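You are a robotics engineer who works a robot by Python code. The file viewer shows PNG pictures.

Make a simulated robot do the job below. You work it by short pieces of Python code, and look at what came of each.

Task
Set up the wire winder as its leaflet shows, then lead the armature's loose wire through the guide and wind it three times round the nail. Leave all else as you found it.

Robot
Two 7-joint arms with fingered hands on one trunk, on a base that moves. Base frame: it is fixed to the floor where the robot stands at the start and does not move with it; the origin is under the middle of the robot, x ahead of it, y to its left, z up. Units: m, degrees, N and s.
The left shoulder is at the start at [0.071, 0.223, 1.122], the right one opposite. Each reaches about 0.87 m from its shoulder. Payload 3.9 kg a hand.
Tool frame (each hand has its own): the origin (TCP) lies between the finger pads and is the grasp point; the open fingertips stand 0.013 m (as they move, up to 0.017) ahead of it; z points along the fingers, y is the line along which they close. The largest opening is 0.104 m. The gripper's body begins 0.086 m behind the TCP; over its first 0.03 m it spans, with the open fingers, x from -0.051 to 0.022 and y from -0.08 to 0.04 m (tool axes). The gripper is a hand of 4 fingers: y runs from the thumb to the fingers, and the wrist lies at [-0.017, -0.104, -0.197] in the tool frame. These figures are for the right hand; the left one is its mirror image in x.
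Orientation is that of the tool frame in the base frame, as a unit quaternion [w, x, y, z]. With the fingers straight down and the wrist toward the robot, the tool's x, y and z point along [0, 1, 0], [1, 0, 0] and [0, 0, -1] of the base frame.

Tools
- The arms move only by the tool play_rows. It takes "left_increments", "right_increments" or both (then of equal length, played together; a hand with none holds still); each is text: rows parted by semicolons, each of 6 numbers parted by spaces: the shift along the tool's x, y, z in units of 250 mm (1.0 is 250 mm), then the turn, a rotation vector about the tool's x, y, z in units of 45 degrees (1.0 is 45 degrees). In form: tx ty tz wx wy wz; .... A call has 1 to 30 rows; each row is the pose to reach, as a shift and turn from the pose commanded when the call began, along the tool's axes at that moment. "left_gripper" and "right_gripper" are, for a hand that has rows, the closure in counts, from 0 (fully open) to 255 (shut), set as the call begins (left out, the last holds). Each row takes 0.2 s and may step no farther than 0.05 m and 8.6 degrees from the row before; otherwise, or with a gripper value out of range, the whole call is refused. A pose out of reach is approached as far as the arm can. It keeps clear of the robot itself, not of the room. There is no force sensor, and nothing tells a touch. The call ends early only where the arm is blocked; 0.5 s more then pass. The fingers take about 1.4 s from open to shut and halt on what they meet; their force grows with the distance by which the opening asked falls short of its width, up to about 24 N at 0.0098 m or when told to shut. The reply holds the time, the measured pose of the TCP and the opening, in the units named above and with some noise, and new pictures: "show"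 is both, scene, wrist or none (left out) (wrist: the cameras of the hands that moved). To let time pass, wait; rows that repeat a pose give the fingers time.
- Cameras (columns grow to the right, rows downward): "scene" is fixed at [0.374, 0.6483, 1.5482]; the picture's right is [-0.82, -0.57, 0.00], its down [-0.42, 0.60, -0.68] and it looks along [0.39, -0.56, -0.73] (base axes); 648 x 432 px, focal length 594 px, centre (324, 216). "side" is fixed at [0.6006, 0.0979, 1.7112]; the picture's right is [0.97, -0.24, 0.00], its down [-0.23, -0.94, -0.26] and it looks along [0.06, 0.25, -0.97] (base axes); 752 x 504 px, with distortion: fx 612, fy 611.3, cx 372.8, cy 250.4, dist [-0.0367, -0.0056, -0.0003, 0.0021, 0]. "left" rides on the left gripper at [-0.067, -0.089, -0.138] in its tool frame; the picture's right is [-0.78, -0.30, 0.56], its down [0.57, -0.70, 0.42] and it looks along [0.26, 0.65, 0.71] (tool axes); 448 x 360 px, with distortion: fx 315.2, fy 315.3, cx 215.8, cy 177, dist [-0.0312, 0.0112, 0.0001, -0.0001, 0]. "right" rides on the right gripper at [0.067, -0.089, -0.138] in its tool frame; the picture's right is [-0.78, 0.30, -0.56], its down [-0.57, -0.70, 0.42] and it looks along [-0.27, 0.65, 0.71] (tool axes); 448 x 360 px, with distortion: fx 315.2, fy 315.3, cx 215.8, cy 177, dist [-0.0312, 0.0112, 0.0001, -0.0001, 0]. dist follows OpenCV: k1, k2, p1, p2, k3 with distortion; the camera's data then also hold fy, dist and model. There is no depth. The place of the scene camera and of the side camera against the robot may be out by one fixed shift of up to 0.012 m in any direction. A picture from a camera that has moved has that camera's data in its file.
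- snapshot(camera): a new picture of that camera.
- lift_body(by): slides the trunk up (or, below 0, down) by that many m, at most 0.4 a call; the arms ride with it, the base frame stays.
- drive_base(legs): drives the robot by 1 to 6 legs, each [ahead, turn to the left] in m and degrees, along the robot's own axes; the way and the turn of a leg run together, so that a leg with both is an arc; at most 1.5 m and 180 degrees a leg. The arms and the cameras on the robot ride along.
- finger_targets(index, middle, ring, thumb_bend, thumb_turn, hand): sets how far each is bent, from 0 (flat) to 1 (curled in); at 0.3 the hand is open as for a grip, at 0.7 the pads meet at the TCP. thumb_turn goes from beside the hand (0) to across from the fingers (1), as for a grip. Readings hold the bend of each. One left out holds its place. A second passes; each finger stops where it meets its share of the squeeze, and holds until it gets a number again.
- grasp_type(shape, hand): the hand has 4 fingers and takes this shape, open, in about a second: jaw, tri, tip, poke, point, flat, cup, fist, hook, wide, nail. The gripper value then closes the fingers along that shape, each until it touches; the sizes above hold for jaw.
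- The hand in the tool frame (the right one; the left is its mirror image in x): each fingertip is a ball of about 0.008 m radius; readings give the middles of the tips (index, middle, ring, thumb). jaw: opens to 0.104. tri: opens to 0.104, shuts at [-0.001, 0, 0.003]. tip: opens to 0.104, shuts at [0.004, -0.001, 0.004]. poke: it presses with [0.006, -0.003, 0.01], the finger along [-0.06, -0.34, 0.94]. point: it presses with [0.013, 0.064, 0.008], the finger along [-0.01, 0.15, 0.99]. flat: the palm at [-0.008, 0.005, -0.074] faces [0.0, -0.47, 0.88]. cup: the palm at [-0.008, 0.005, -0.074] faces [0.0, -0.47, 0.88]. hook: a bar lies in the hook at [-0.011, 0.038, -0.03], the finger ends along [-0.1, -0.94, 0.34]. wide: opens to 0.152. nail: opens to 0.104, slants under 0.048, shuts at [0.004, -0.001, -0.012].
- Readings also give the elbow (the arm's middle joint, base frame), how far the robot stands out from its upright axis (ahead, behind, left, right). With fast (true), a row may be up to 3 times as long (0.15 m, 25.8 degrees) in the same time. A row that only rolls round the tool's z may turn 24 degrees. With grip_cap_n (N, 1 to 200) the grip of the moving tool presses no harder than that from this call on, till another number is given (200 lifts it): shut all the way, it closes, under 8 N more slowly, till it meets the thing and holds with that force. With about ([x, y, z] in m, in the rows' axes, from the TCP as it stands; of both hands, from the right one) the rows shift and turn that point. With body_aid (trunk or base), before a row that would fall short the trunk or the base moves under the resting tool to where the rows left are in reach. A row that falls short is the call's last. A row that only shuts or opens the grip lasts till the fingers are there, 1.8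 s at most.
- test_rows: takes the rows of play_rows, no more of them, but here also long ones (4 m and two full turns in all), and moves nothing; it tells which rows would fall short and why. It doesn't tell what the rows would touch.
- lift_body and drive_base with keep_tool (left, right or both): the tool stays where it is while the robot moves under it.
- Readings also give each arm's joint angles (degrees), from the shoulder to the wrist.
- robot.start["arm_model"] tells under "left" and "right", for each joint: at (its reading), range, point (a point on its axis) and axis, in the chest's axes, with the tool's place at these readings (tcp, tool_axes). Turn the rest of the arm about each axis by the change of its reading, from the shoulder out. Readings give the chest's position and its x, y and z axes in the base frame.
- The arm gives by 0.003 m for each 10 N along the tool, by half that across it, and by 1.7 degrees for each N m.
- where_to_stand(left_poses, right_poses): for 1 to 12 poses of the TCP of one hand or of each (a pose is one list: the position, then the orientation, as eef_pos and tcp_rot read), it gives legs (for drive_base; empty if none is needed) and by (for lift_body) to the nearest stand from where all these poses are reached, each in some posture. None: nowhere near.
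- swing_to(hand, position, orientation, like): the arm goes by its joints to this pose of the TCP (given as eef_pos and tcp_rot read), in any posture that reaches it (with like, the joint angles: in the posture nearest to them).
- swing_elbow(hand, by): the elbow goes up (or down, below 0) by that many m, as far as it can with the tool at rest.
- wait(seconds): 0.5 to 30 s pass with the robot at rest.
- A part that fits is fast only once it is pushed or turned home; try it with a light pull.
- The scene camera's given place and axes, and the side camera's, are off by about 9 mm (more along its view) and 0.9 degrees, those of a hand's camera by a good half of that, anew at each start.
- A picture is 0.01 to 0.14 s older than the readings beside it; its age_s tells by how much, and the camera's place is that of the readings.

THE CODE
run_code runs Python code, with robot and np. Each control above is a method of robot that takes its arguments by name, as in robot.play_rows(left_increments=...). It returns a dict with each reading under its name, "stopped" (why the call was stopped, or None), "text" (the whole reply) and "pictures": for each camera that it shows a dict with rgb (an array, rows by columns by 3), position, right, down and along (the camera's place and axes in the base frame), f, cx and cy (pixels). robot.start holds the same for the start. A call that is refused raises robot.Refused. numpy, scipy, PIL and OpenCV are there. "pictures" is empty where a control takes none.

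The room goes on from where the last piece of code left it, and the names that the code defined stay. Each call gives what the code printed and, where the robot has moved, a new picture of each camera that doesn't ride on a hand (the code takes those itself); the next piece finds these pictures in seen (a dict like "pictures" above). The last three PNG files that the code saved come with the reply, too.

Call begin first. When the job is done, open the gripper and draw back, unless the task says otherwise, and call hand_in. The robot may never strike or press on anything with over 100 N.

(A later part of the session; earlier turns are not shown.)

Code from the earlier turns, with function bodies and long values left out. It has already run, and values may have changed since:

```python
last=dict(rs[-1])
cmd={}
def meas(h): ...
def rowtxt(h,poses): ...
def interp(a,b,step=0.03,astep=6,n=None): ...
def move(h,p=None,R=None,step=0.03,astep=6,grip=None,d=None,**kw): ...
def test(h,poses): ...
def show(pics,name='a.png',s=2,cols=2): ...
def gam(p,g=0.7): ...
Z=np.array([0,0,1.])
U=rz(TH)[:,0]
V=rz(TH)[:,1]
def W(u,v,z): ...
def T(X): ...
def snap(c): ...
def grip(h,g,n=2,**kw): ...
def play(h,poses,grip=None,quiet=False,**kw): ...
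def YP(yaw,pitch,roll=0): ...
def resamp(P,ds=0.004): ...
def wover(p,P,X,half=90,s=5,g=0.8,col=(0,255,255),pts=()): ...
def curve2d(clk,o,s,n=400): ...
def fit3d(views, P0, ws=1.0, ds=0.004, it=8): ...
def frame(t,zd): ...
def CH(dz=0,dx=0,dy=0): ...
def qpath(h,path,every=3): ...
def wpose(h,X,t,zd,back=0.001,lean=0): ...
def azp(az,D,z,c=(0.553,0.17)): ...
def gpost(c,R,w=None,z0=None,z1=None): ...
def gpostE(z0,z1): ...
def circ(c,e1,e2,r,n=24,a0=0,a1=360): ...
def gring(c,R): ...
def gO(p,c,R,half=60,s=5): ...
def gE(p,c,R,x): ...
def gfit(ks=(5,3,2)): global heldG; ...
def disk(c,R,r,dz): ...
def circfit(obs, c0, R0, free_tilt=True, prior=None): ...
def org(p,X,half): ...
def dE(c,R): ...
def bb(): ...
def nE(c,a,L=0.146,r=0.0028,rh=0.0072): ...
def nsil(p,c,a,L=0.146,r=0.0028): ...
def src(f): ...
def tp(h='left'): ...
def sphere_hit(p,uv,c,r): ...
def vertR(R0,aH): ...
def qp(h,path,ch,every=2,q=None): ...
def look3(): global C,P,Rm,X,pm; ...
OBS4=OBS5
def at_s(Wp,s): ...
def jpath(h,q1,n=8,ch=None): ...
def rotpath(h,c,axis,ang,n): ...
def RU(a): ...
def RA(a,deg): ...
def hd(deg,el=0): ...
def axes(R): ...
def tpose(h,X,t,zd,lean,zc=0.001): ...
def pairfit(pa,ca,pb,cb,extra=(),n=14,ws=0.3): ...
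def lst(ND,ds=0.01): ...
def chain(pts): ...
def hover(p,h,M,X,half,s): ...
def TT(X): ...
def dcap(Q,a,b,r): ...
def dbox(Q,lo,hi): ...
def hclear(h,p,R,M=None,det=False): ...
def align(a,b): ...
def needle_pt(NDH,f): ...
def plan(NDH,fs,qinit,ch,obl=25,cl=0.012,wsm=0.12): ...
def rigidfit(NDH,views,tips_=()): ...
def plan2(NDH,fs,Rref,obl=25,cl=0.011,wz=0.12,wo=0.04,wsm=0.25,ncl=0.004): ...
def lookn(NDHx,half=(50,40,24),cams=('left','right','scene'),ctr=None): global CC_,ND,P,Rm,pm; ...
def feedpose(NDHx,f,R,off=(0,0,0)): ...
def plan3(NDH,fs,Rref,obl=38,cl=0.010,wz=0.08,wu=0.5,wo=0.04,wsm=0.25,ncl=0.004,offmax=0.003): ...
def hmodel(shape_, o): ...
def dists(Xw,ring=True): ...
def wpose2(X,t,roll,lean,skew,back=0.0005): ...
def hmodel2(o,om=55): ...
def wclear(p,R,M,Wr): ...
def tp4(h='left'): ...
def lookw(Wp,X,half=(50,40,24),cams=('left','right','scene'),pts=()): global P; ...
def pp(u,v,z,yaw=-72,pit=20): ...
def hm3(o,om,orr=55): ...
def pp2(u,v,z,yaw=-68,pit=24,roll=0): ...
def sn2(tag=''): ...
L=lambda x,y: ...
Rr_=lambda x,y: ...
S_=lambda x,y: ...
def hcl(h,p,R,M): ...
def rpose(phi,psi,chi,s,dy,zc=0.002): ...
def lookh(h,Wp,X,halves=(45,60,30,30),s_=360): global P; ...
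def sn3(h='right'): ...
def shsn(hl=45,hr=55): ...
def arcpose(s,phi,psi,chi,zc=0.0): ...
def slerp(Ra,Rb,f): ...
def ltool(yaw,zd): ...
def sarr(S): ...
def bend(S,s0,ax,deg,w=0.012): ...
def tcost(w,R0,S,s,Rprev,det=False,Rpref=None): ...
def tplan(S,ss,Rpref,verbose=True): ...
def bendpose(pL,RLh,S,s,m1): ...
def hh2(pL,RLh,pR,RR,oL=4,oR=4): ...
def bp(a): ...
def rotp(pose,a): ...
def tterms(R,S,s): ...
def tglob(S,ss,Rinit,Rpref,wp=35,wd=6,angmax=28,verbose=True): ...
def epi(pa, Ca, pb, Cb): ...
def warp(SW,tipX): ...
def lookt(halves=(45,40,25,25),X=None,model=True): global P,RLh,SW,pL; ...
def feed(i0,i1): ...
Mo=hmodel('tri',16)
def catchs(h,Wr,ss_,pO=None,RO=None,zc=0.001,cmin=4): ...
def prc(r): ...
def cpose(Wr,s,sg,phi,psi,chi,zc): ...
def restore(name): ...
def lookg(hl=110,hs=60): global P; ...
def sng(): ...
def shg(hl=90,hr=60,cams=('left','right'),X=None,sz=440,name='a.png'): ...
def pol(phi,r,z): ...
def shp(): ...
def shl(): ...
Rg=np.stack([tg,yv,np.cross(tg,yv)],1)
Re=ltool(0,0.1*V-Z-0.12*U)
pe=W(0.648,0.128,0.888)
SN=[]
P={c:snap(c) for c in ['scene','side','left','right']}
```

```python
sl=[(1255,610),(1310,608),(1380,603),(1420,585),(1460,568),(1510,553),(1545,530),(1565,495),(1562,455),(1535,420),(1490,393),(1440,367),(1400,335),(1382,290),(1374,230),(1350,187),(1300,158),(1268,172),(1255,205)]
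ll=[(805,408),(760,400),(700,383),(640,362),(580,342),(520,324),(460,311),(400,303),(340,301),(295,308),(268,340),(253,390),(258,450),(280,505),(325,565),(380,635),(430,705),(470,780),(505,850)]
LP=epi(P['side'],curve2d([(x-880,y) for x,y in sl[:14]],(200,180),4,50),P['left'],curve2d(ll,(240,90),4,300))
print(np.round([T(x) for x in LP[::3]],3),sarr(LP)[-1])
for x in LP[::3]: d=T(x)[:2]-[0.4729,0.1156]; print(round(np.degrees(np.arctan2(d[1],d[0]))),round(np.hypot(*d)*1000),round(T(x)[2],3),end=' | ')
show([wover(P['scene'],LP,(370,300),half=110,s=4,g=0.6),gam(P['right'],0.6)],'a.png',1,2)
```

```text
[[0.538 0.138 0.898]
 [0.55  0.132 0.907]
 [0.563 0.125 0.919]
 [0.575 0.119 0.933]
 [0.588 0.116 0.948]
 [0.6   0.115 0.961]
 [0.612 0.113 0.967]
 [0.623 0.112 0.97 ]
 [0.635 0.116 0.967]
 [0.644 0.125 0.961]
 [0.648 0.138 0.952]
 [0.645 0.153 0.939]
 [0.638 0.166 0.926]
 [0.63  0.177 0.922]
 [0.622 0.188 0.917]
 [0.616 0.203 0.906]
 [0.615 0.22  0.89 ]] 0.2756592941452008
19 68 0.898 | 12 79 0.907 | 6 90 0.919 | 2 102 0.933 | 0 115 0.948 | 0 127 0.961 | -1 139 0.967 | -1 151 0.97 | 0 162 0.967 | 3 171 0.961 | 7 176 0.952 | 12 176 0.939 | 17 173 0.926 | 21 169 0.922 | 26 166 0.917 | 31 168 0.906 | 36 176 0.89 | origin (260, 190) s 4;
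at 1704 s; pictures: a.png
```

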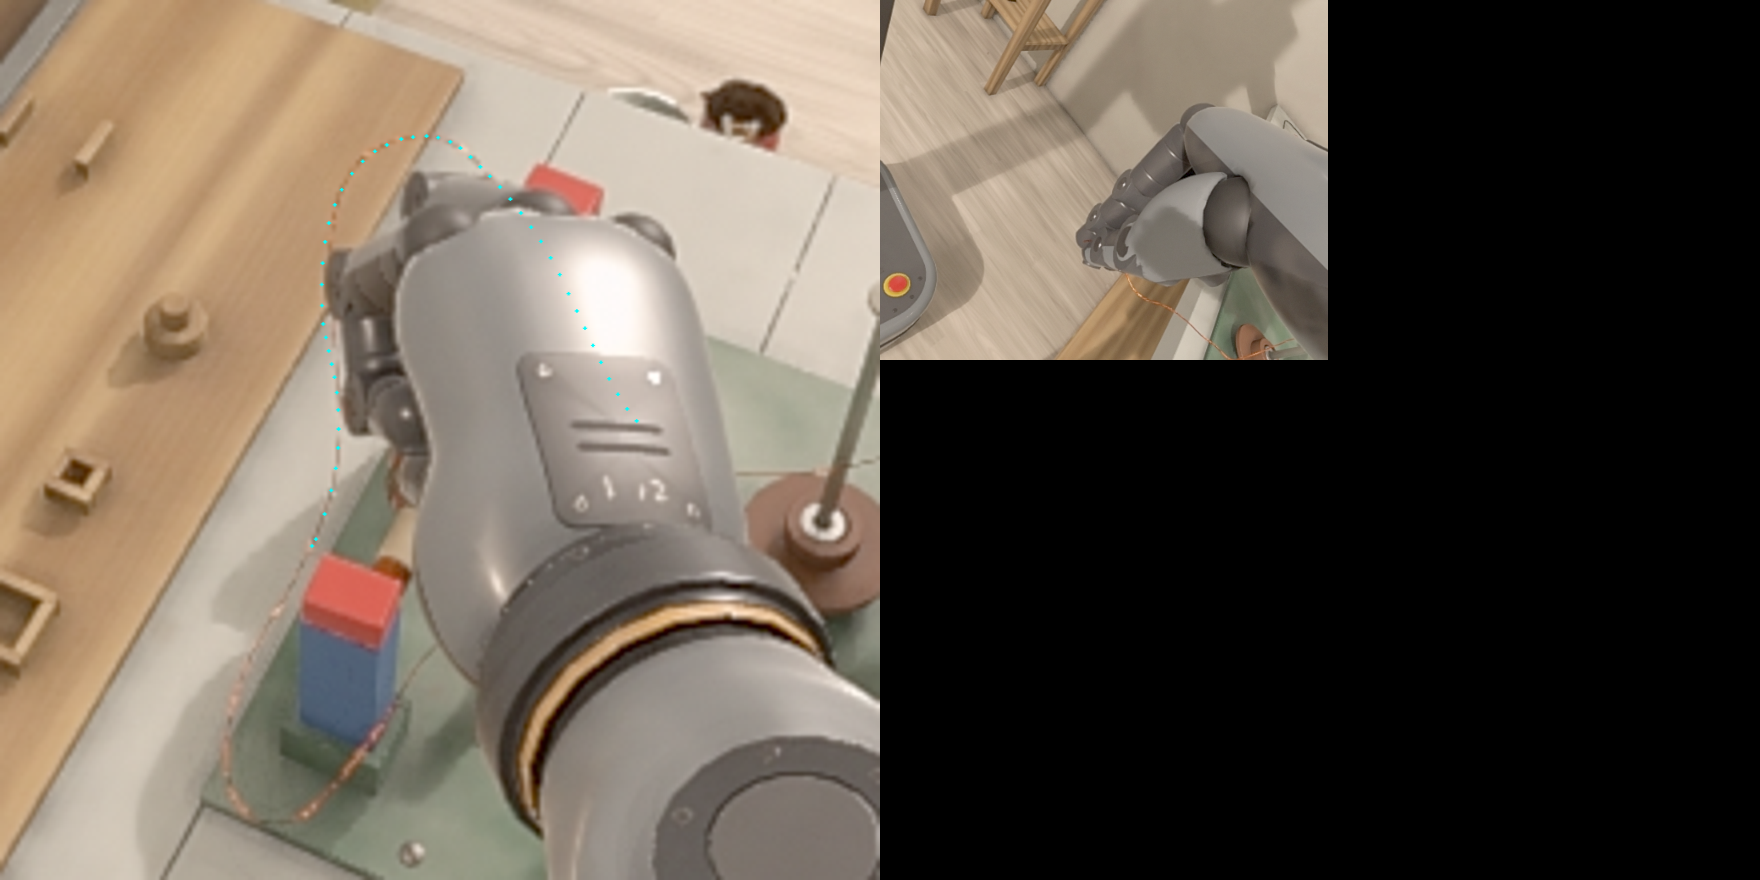

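```python
move('left',W(0.53,0.25,1.0),ltool(-80,0.4*U-0.05*V-0.9*Z),step=0.02)
SN=[]; sng()
for k,(ph,r_) in enumerate([(216,0.215),(220,0.226),(224,0.236)]):
    r=move('right',pol(ph,r_,0.879),YP(115+3*k,8),step=0.003,astep=2,quiet=True); sng(); print(T(meas('right')[0]),tp('right'),last['right_joint angles'])
    if r['stopped']: break
show([wover(s[c],None,X,half=hh_,s=220/hh_,g=0.6) for c,hh_,X in (('left',95,W(0.535,0.13,0.9)),('side',110,W(0.53,0.10,0.89))) for s in SN],'a.png',1,len(SN))
```

```text
left uvz [0.5307 0.2498 1.    ] err mm [ 0.7 -0.2  0. ] deg [-0.1 -0.2  0. ] w 0.0165
[ 0.299  -0.0087  0.879 ] [[7.8, 1.8, 3.9], [-10.4, -1.1, 2.9], [-1.2, -2.5, 3.6]] [74.4, 30.5, -115.1, 101.8, 133.1, -18.7, -85.5]
[ 0.3    -0.0271  0.8793] [[7.8, 1.8, 3.9], [-10.4, -1.1, 2.9], [-1.2, -2.5, 3.6]] [72.5, 33.5, -113.1, 101.5, 132.0, -24.0, -89.2]
[ 0.3036 -0.0473  0.8793] [[7.8, 1.8, 3.9], [-10.4, -1.1, 2.9], [-1.2, -2.5, 3.6]] [70.8, 36.1, -111.4, 100.9, 131.3, -28.8, -92.9]
origin (187, 46) s 2.3157894736842106; origin (187, 46) s 2.3157894736842106; origin (187, 46) s 2.3157894736842106; origin (187, 46) s 2.3157894736842106; origin (189, 251) s 2.0; origin (189, 251) s 2.0; origin (189, 251) s 2.0; origin (189, 251) s 2.0;
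at 1711 s; pictures: scene, side, a.png
```

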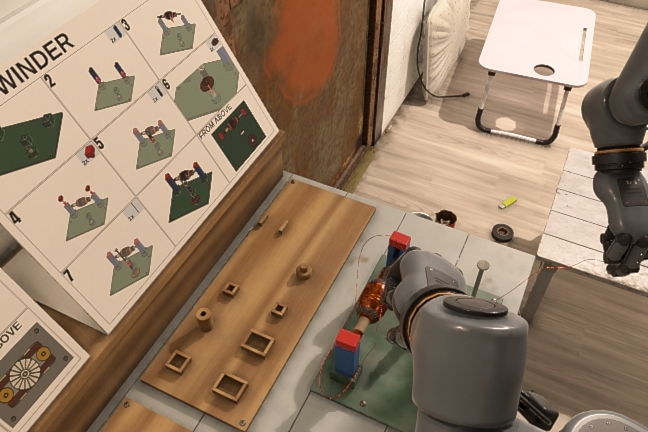

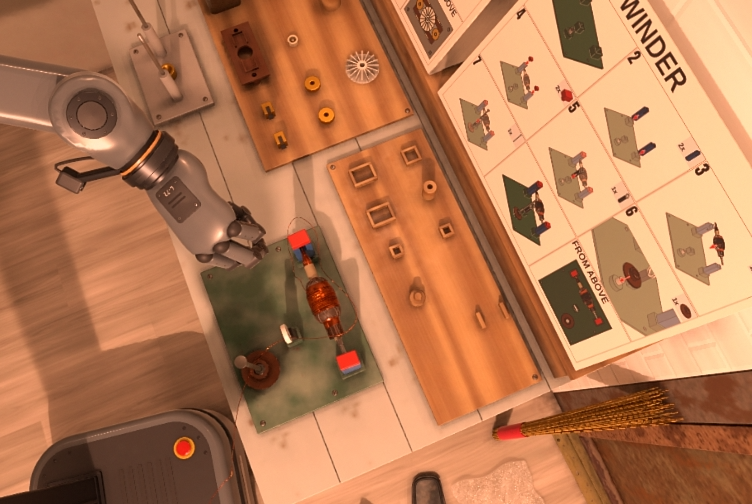

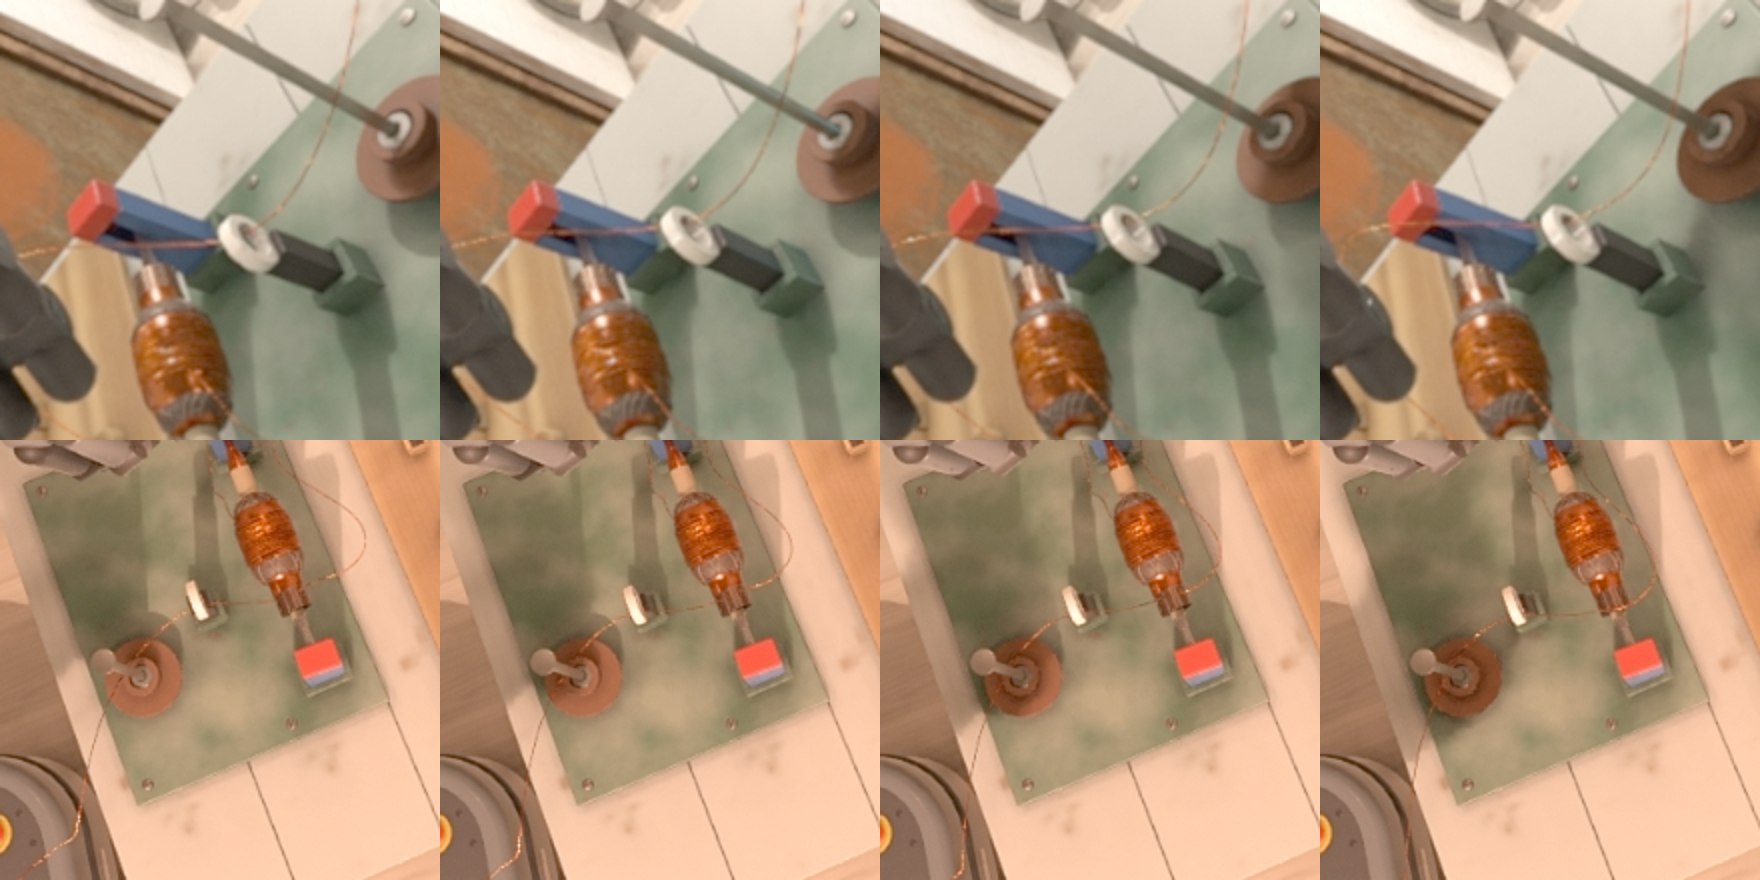

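```python
wp=[(pol(ph,0.236-0.004*(ph-224)/36,0.879),YP(121+(ph-224)/36*24,8+(ph-224)/36*27)) for ph in (230,236,242,248,254,260)]
test('right',wp); print([T(p+R@np.array([-0.017,-0.104,-0.197])).round(3) for p,R in wp])
P={c:snap(c) for c in ['scene','side','left','right']}
Wr_=[p+R@np.array([-0.017,-0.104,-0.197]) for p,R in wp]
show([wover(P['scene'],np.array(Wr_),(480,160),half=160,s=2.5,g=0.6),wover(P['side'],np.array(Wr_),(480,400),half=200,s=2,g=0.6)],'a.png',1,2)
print(OBS4)
```

```text
right hand would fall short: row 5, 6 (row 5: the arm is stretched; short by 0.01 m and 2.0 degrees; the last pose is in reach with the trunk moved by -0.2 m; with body_aid the robot looks for a place from which the rows are in reach)
right fingertips at the last pose, as now bent (base frame): [[0.438, -0.051, 0.876], [0.449, -0.036, 0.875], [0.495, -0.038, 0.929], [0.446, -0.046, 0.874]]
[array([ 0.418, -0.173,  1.049]), array([ 0.454, -0.19 ,  1.037]), array([ 0.491, -0.203,  1.024]), array([ 0.529, -0.211,  1.01 ]), array([ 0.567, -0.214,  0.996]), array([ 0.605, -0.213,  0.981])]
origin (320, 0) s 2.5; origin (280, 200) s 2; [((0.577, 0.065, 0.82), (0.603, 0.084, 0.908)), ((0.577, 0.239, 0.82), (0.603, 0.258, 0.921)), ((0.57, 0.07, 0.86), (0.61, 0.25, 0.91)), ((0.425, -0.07, 0.7), (1.0, 1.0, 0.826)), ((0.44, 0.53, 0.82), (0.55, 0.72, 1.0)), ((0.58, 0.4, 0.82), (0.85, 0.9, 0.86)), ((0.836, -0.06, 0.8), (1.0, 1, 0.93)), ((0.522, 0.13, 0.82), (0.537, 0.156, 0.906)), ((0.446, 0.089, 0.82), (0.5, 0.143, 0.853)), ((0.461, 0.104, 0.85), (0.485, 0.127, 0.976))]
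at 1711 s; pictures: scene, side, a.png
```

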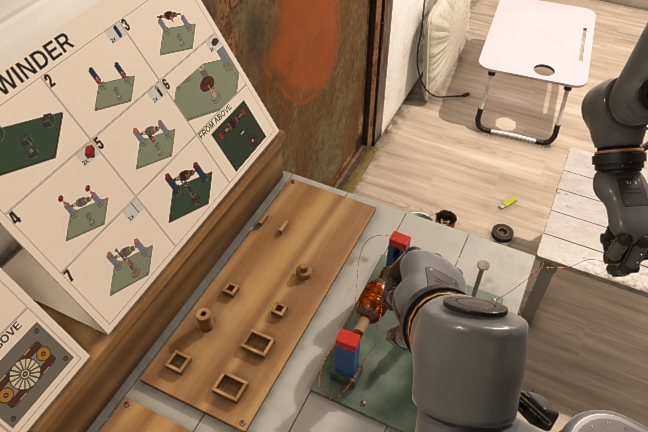

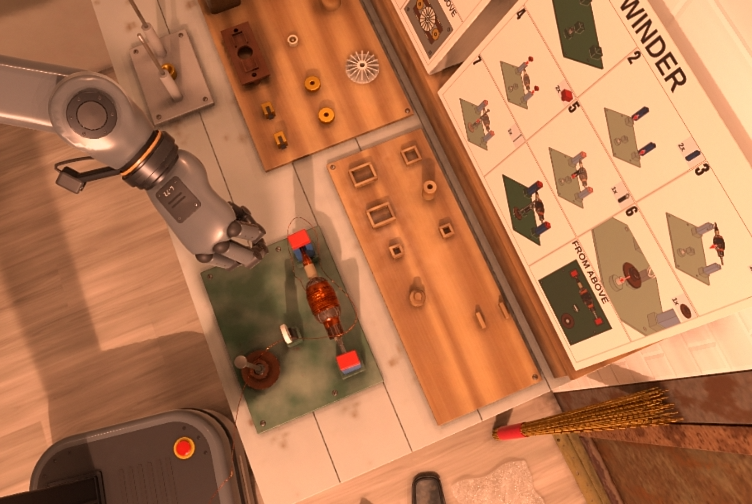

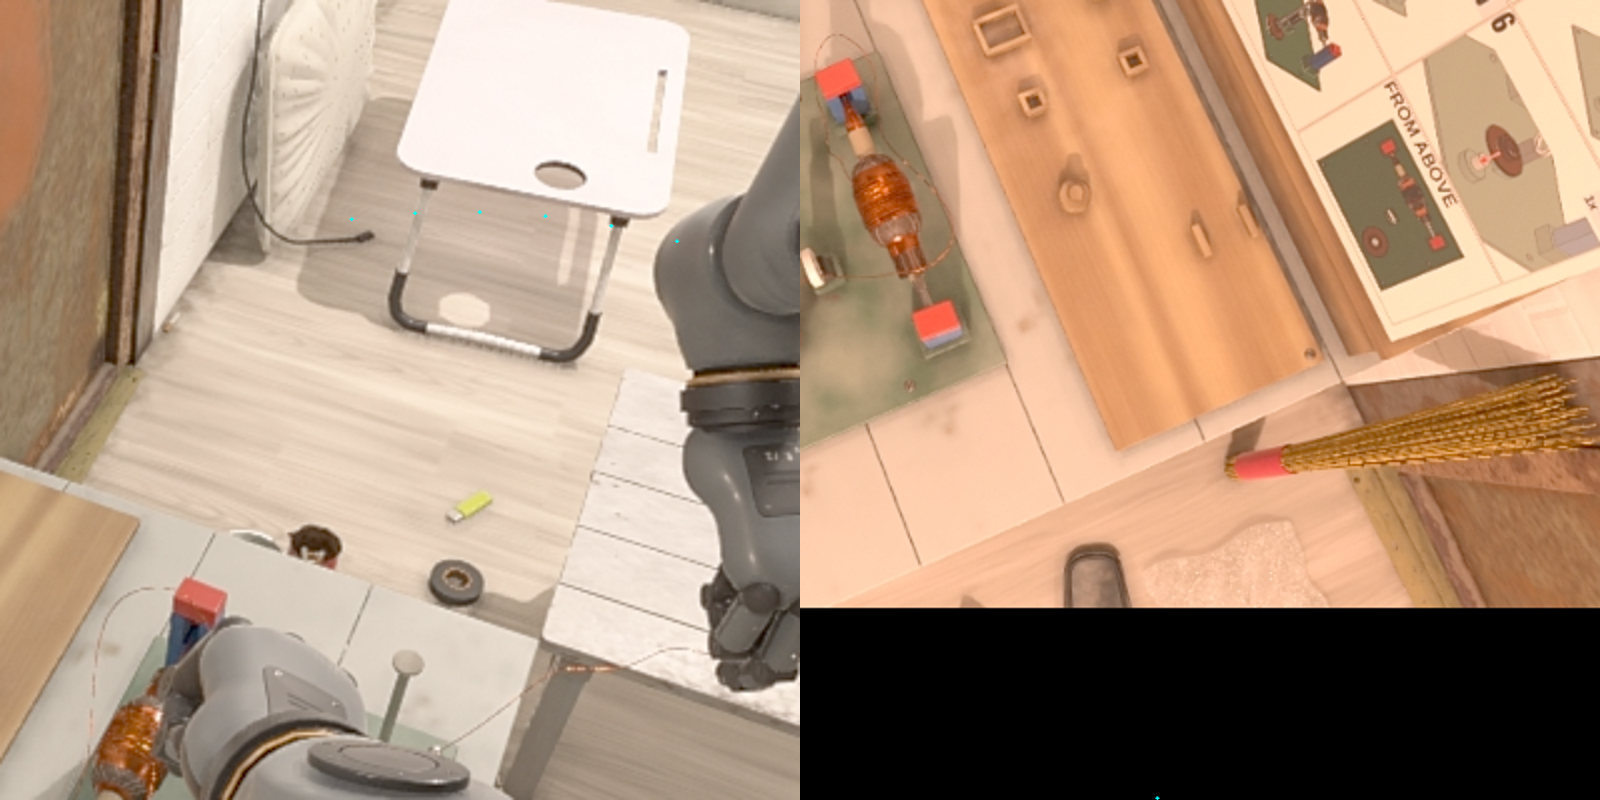

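```python
wp=[(pol(ph,0.236-0.002*(ph-224)/22,0.879+0.008*(ph-224)/22),YP(121+(ph-224)/22*7,8+(ph-224)/22*17)) for ph in np.linspace(224,246,20)[1:]]
t_=test('right',wp)
if 'every' in t_['text']: play('right',wp); print(tp('right'),last['right_joint angles'])
P={c:snap(c) for c in ['scene','side','left','right']}
show([wover(P['left'],None,W(0.535,0.13,0.9),half=100,s=3,g=0.6),wover(P['side'],None,W(0.48,0.08,0.9),half=120,s=2.5,g=0.6)],'b.png',1,2)
RoL=YP(-25,25); poL=W(0.40,0.02,0.96)
path=interp(cmd['left'],(W(0.47,0.24,1.05),YP(-50,25)),0.025,5); path+=interp(path[-1],(W(0.39,0.14,1.03),YP(-35,20)),0.025,5); path+=interp(path[-1],(poL,RoL),0.025,5)
print([round(hclear('left',p,R,Mo)*1000) for p,R in path],[hh2(p,R,*meas('right'),16,4) for p,R in path]); test('left',path); pathL=path
```

```text
every row is in reach
right fingertips at the last pose, as now bent (base frame): [[0.381, -0.043, 0.884], [0.396, -0.032, 0.883], [0.432, -0.04, 0.943], [0.39, -0.04, 0.882]]
right uvz [ 0.3791 -0.0952  0.8873] err mm [1.4 2.9 0.3] deg [-0.4  0.  -0.1] w 0.0
[[7.8, 1.8, 3.9], [-10.4, -1.1, 2.9], [-1.2, -2.5, 3.6]] [56.0, 31.0, -88.1, 64.3, 140.9, -72.6, -118.5]
origin (182, 41) s 3; origin (147, 270) s 2.5; [89, 98, 102, 105, 107, 109, 112, 115, 101, 88, 79, 74, 72, 72, 60, 54, 54, 61, 66, 72] [286, 286, 287, 289, 291, 294, 296, 297, 279, 260, 242, 224, 207, 190, 168, 146, 124, 102, 81, 59]
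every row is in reach
left fingertips at the last pose, as now bent (base frame): [[0.407, 0.066, 0.963], [0.412, 0.084, 0.963], [0.374, 0.115, 1.006], [0.38, 0.082, 0.95]]
at 1716 s; pictures: scene, side, b.png
```

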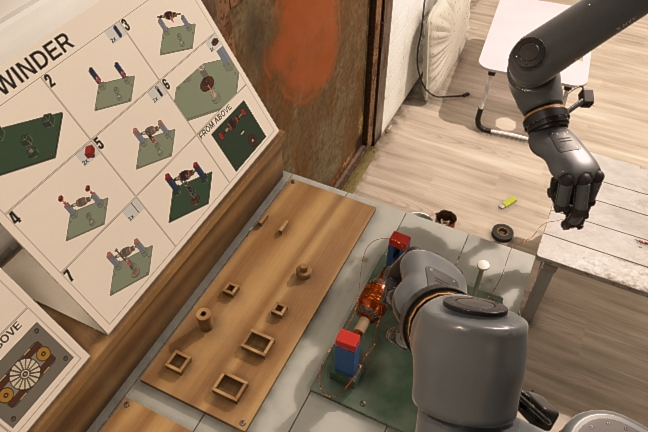

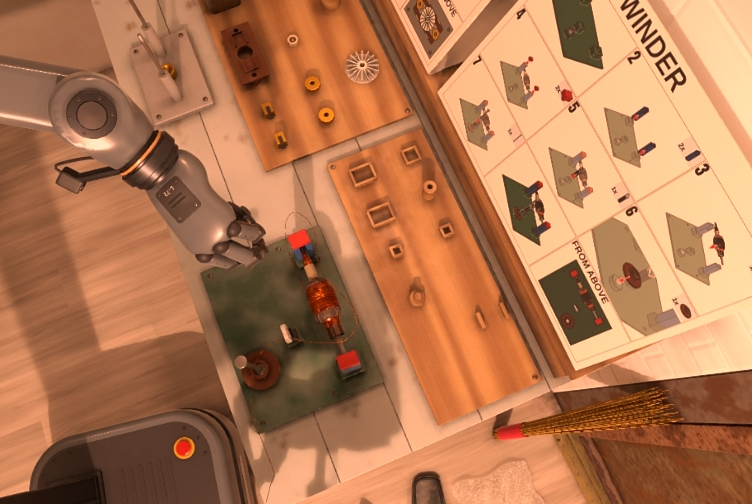

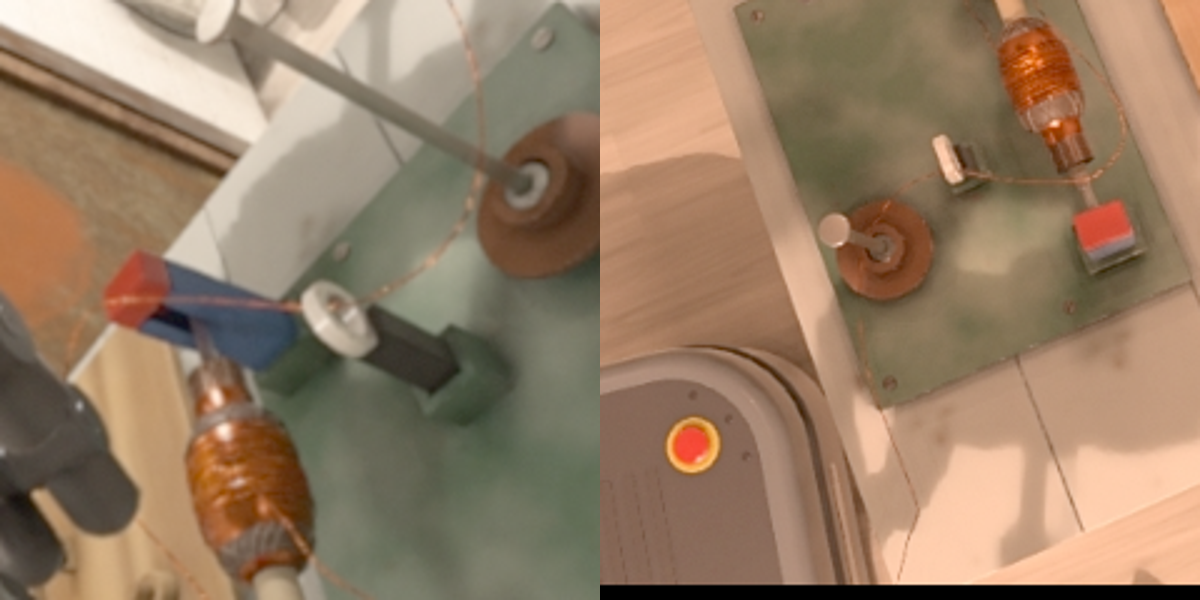

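```python
play('left',pathL); print(last['left_joint angles'])
P={c:snap(c) for c in ['scene','side','left','right']}
show([gam(P['left'],0.6),gam(P['right'],0.6)],'a.png',2,2)
show([wover(P['scene'],None,(520,270),half=90,s=5,g=0.6)],'b.png',1,1)
```

```text
left uvz [0.4002 0.0197 0.9609] err mm [ 0.2 -0.3  0.9] deg [-0.  -0.1  0. ] w 0.0165
[-16.8, 41.0, -51.3, 116.0, -54.3, -35.6, 79.8]
origin (430, 180) s 5;
at 1721 s; pictures: scene, side, a.png, b.png
```

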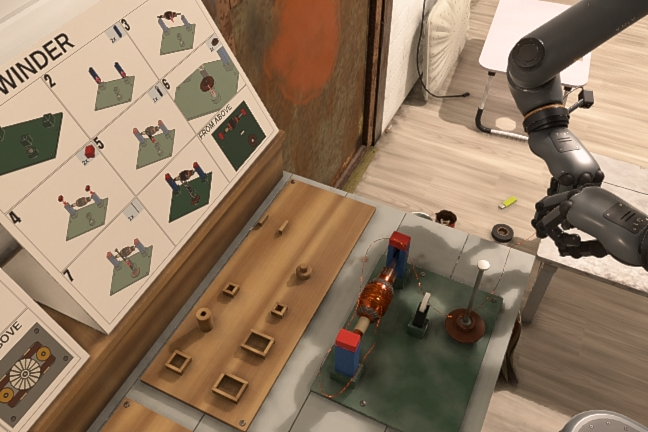

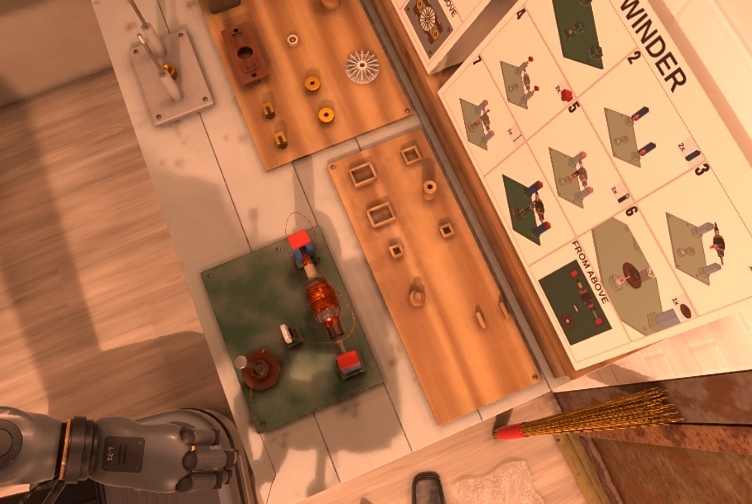

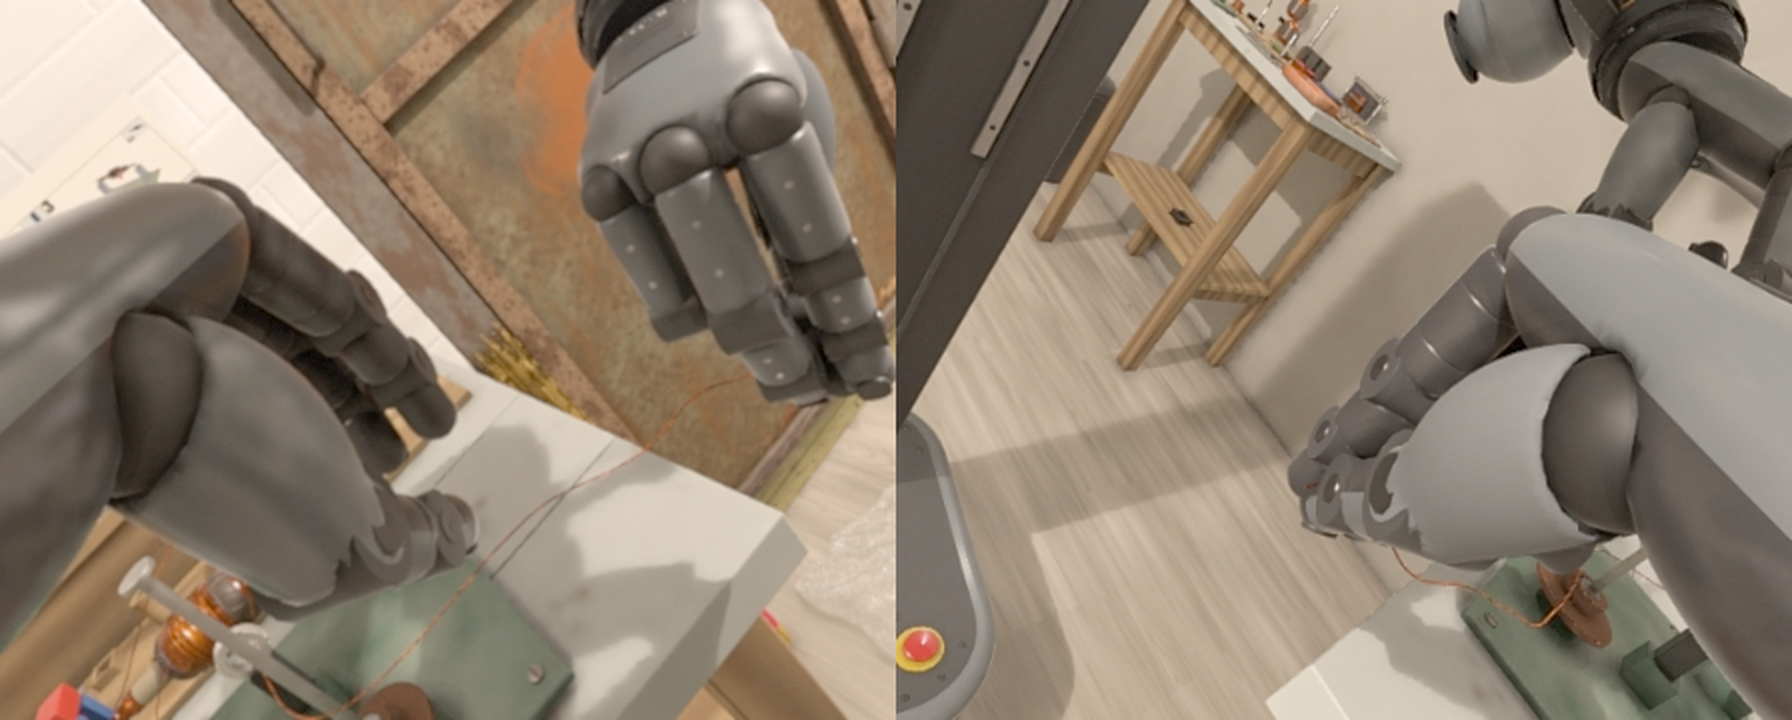

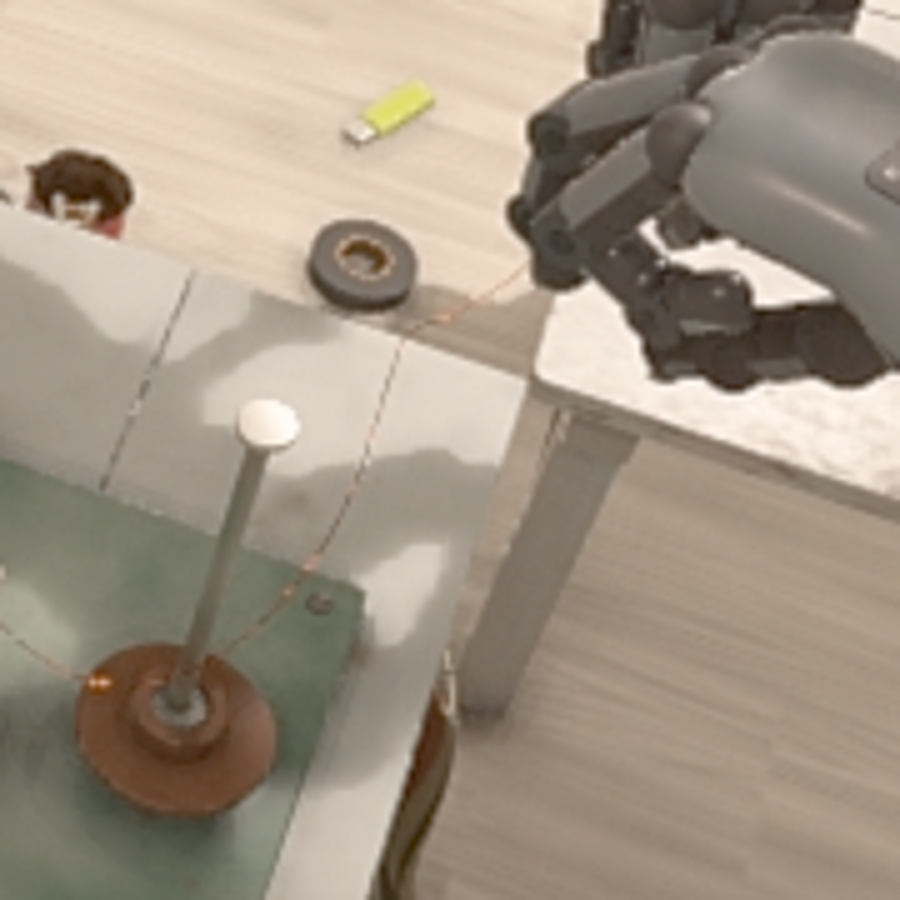

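```python
cl=curve2d([(752,378),(725,380),(700,393),(675,418),(650,445),(620,465),(585,482),(550,500),(520,525),(490,556),(460,592),(425,635),(385,675),(350,705),(320,717),(295,712),(272,692),(262,675)],(0,0),2)
cr=curve2d([(x-896,y) for x,y in [(1394,548),(1402,565),(1418,579),(1445,584),(1470,588),(1500,605),(1525,622),(1540,626),(1550,618),(1565,598),(1582,572)]],(0,0),2)
cc=curve2d([(525,268),(490,295),(450,316),(415,330),(402,345),(385,395),(362,470),(335,530),(310,570),(270,615),(220,655),(170,680),(130,687),(95,682),(50,660),(0,622)],(430,180),5)
E0=epi(P['scene'],cc[::8],P['left'],cl); pR_,RR_=meas('right')
P0=np.vstack([pR_+RR_@np.array([-0.011,-0.007,0.003]),pR_+RR_@np.array([-0.03,-0.015,0.004]),E0]); P0=resamp(P0,0.004)
F=fit3d([(P['left'],cl),(P['scene'],cc)],P0,ws=1,ds=0.004,it=6)
F1=fit3d([(P['left'],cl),(P['scene'],cc),(P['right'],cr)],F[:32],ws=0.5,ds=0.004,it=6)
LD=resamp(np.vstack([F1,F[33:]]),0.002); print(np.round([T(x) for x in LD[::8]],4),sarr(LD)[-1])
show([wover(P['left'],LD[::3],(270,230),half=130,s=2.5,g=0.6),wover(P['right'],LD[::3],(280,280),half=80,s=4,g=0.6),wover(P['side'],LD[::3],(270,410),half=100,s=3.2,g=0.6)],'a.png',1,3)
res=catchs('left',LD,[0.025,0.033,0.041,0.05],pR_,RR_)
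for s in (25,33,41,50):
    for r in [r for r in res if r['s']==s and r['sg']==1 and r['R'][:,2]@U>-0.1][:2]: prc(r)
```

```text
rms px 0.17
rms px 0.28
[[ 0.3841 -0.0771  0.8864]
 [ 0.3981 -0.0839  0.883 ]
 [ 0.4128 -0.082   0.8839]
 [ 0.4203 -0.0683  0.8851]
 [ 0.4255 -0.0539  0.8809]
 [ 0.4328 -0.0403  0.8769]
 [ 0.4432 -0.0285  0.8744]
 [ 0.4496 -0.0146  0.8769]
 [ 0.4493  0.0005  0.8819]
 [ 0.4493  0.0163  0.8837]
 [ 0.4486  0.0322  0.8843]
 [ 0.4486  0.0481  0.8833]
 [ 0.4497  0.0639  0.8816]
 [ 0.4524  0.0795  0.8802]
 [ 0.4571  0.0946  0.8779]
 [ 0.4642  0.1086  0.8749]
 [ 0.4742  0.1206  0.8719]
 [ 0.4864  0.1307  0.8714]
 [ 0.4998  0.1371  0.8768]
 [ 0.5137  0.1384  0.8844]] 0.3069411991395832
origin (140, 100) s 2.5; origin (200, 200) s 4; origin (170, 310) s 3.2; {'sc': 5.5, 'c': 14.6, 'hh': -13.0, 's': 25.0, 'sg': 1.0, 'phi': -70.0, 'psi': 0.0, 'chi': 0.0} [ 0.4067 -0.0841  0.8829] y [-0.   -0.35  0.94] z [ 0.24 -0.91 -0.34]
{'sc': 5.0, 'c': 39.9, 'hh': -14.0, 's': 25.0, 'sg': 1.0, 'phi': -60.0, 'psi': 0.0, 'chi': 0.0} [ 0.4067 -0.0842  0.883 ] y [ 0.04 -0.5   0.86] z [ 0.24 -0.83 -0.5 ]
{'sc': 6.2, 'c': 50.6, 'hh': 2.0, 's': 33.0, 'sg': 1.0, 'phi': -10.0, 'psi': -15.0, 'chi': -30.0} [ 0.4136 -0.0808  0.8851] y [ 0.81 -0.56  0.21] z [-0.08 -0.44 -0.89]
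{'sc': 4.8, 'c': 48.3, 'hh': -1.0, 's': 33.0, 'sg': 1.0, 'phi': -20.0, 'psi': -15.0, 'chi': -30.0} [ 0.4135 -0.0807  0.8851] y [ 0.76 -0.54  0.37] z [ 0.01 -0.55 -0.83]
{'sc': 13.0, 'c': 49.9, 'hh': 11.0, 's': 41.0, 'sg': 1.0, 'phi': -10.0, 'psi': 0.0, 'chi': -30.0} [ 0.4177 -0.0741  0.8864] y [ 0.86 -0.48  0.17] z [-0.09 -0.48 -0.87]
{'sc': 11.5, 'c': 47.8, 'hh': 8.0, 's': 41.0, 'sg': 1.0, 'phi': -20.0, 'psi': 0.0, 'chi': -30.0} [ 0.4176 -0.074   0.8863] y [ 0.82 -0.46  0.34] z [ 0.03 -0.55 -0.83]
{'sc': 16.5, 'c': 46.0, 'hh': 15.0, 's': 50.0, 'sg': 1.0, 'phi': -20.0, 'psi': 0.0, 'chi': -20.0} [ 0.421  -0.0657  0.8855] y [ 0.9  -0.29  0.34] z [ 0.12 -0.57 -0.81]
{'sc': 16.5, 'c': 46.9, 'hh': 16.0, 's': 50.0, 'sg': 1.0, 'phi': -10.0, 'psi': 0.0, 'chi': -20.0} [ 0.4212 -0.0658  0.8856] y [ 0.93 -0.33  0.17] z [-0.03 -0.52 -0.86]
at 1721 s; pictures: a.png
```

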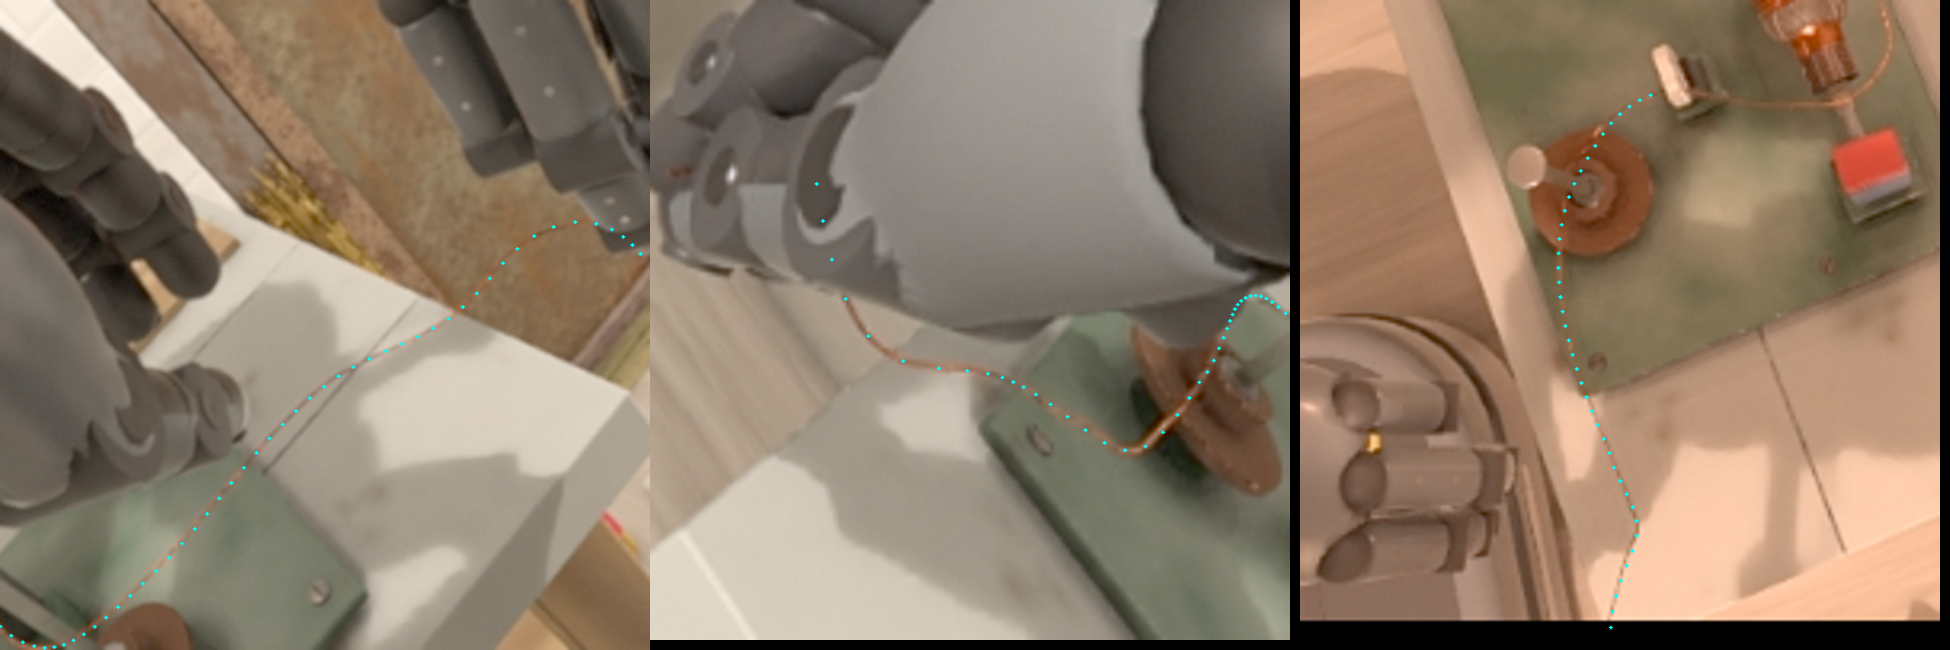

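```python
out=[]
for yaw in (95,110,128):
  for pit in (25,35,45,55):
    Rr2=YP(yaw,pit); best=None
    for s in (0.042,0.046,0.05):
      for phi in (-40,-30,-20,-10,0):
        for psi in (-15,0,15):
          for chi in (-8,0):
            p,R=cpose(LD,s,1,phi,psi,chi,0.0); hh_=hh2(p,R,pR_,Rr2,14,4); sc=min(hh_,14)-abs(psi)*0.15-abs(chi)*0.3-(s-0.042)*300
            if best is None or sc>best[0]: best=(round(sc,1),hh_,s,phi,psi,chi)
    t_=robot.test_rows(right_increments=rowtxt('right',[(cmd['right'][0],Rr2)]))['text'].split('\n')[0][:50]
    print(yaw,pit,best,t_)
```

```text
95 25 (6.9, 15, 0.05, 0, 15, -8) every row is in reach
95 35 (9.6, 12, 0.05, -10, 0, 0) every row is in reach
95 45 (11.6, 14, 0.05, -20, 0, 0) every row is in reach
95 55 (12.8, 14, 0.046, -10, 0, 0) every row is in reach
110 25 (5.9, 13, 0.05, 0, 15, -8) every row is in reach
110 35 (9.2, 15, 0.05, -10, 0, -8) every row is in reach
110 45 (11.6, 15, 0.05, 0, 0, 0) every row is in reach
110 55 (11.6, 15, 0.05, -10, 0, 0) every row is in reach
128 25 (1.2, 6, 0.05, -10, 0, -8) every row is in reach
128 35 (7.2, 12, 0.05, 0, 0, -8) every row is in reach
128 45 (9.2, 16, 0.05, 0, 0, -8) right hand would fall short: row 1 (row 1: the arm
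128 55 (9.2, 15, 0.05, 0, 0, -8) right hand would fall short: row 1 (row 1: the arm
at 1721 s; pictures: scene, side
```

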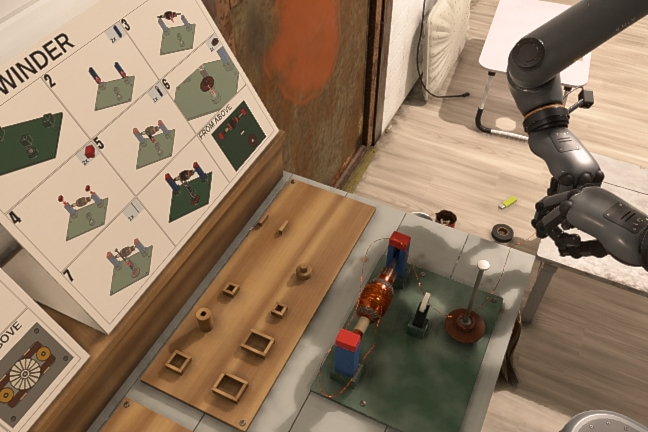

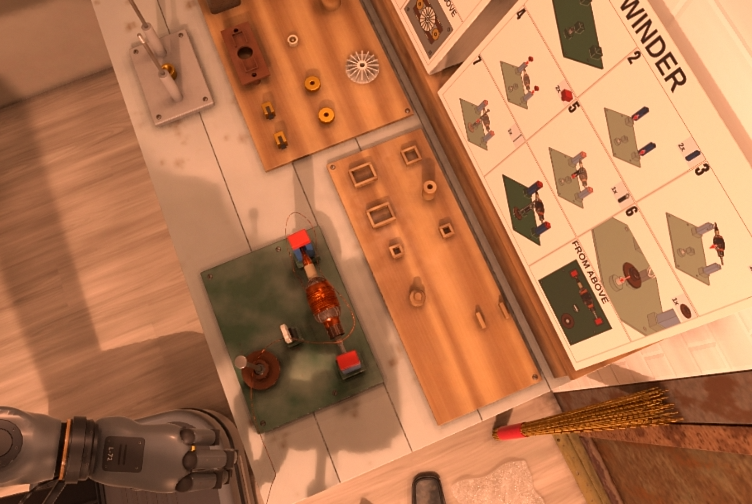

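```python
move('right',None,YP(112,48),astep=2.5); print(tp('right'),last['right_joint angles'])
pR_,RR_=meas('right')
pk_,Rk=cpose(LD,0.05,1,-8,0,0,0.0)
pre=pk_-0.04*Rk[:,2]+0.01*Rk[:,0]
path=interp(cmd['left'],(pre,Rk),0.015,4); print([hh2(p,R,pR_,RR_,16,4) for p,R in path],[round(wclear(p,R,Mo,LD)*1000) for p,R in path]); t_=test('left',path+[(pk_,Rk)])
if 'every' in t_['text']: play('left',path); print(last['left_joint angles'])
P={c:snap(c) for c in ['scene','side','left','right']}
Xg=at_s(LD,0.05)[0]
show([wover(P[c],LD[::2],Xg,half=hh_,s=400/hh_,g=0.6) for c,hh_ in zip(['left','right','scene'],(100,80,50))],'a.png',1,2)
```

```text
right uvz [ 0.3783 -0.0961  0.8863] err mm [ 0.6  2.1 -0.7] deg [0.1 0.2 0.1] w 0.0
[[7.8, 1.8, 3.9], [-10.4, -1.1, 2.9], [-1.2, -2.5, 3.6]] [39.3, 22.1, -60.1, 39.4, 139.9, -92.9, -124.1]
[72, 59, 47, 36, 27, 21] [69, 62, 55, 49, 39, 32]
every row is in reach
left fingertips at the last pose, as now bent (base frame): [[0.441, -0.016, 0.884], [0.446, 0.002, 0.881], [0.422, 0.036, 0.931], [0.411, -0.001, 0.879]]
left uvz [ 0.4228 -0.0474  0.9232] err mm [0.8 1.6 1.1] deg [-0.1 -0.5 -0.1] w 0.0165
[0.7, 31.9, -58.6, 109.5, -19.4, -48.7, 67.1]
origin (159, 146) s 4.0; origin (195, 200) s 5.0; origin (490, 176) s 8.0;
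at 1726 s; pictures: scene, side, a.png
```

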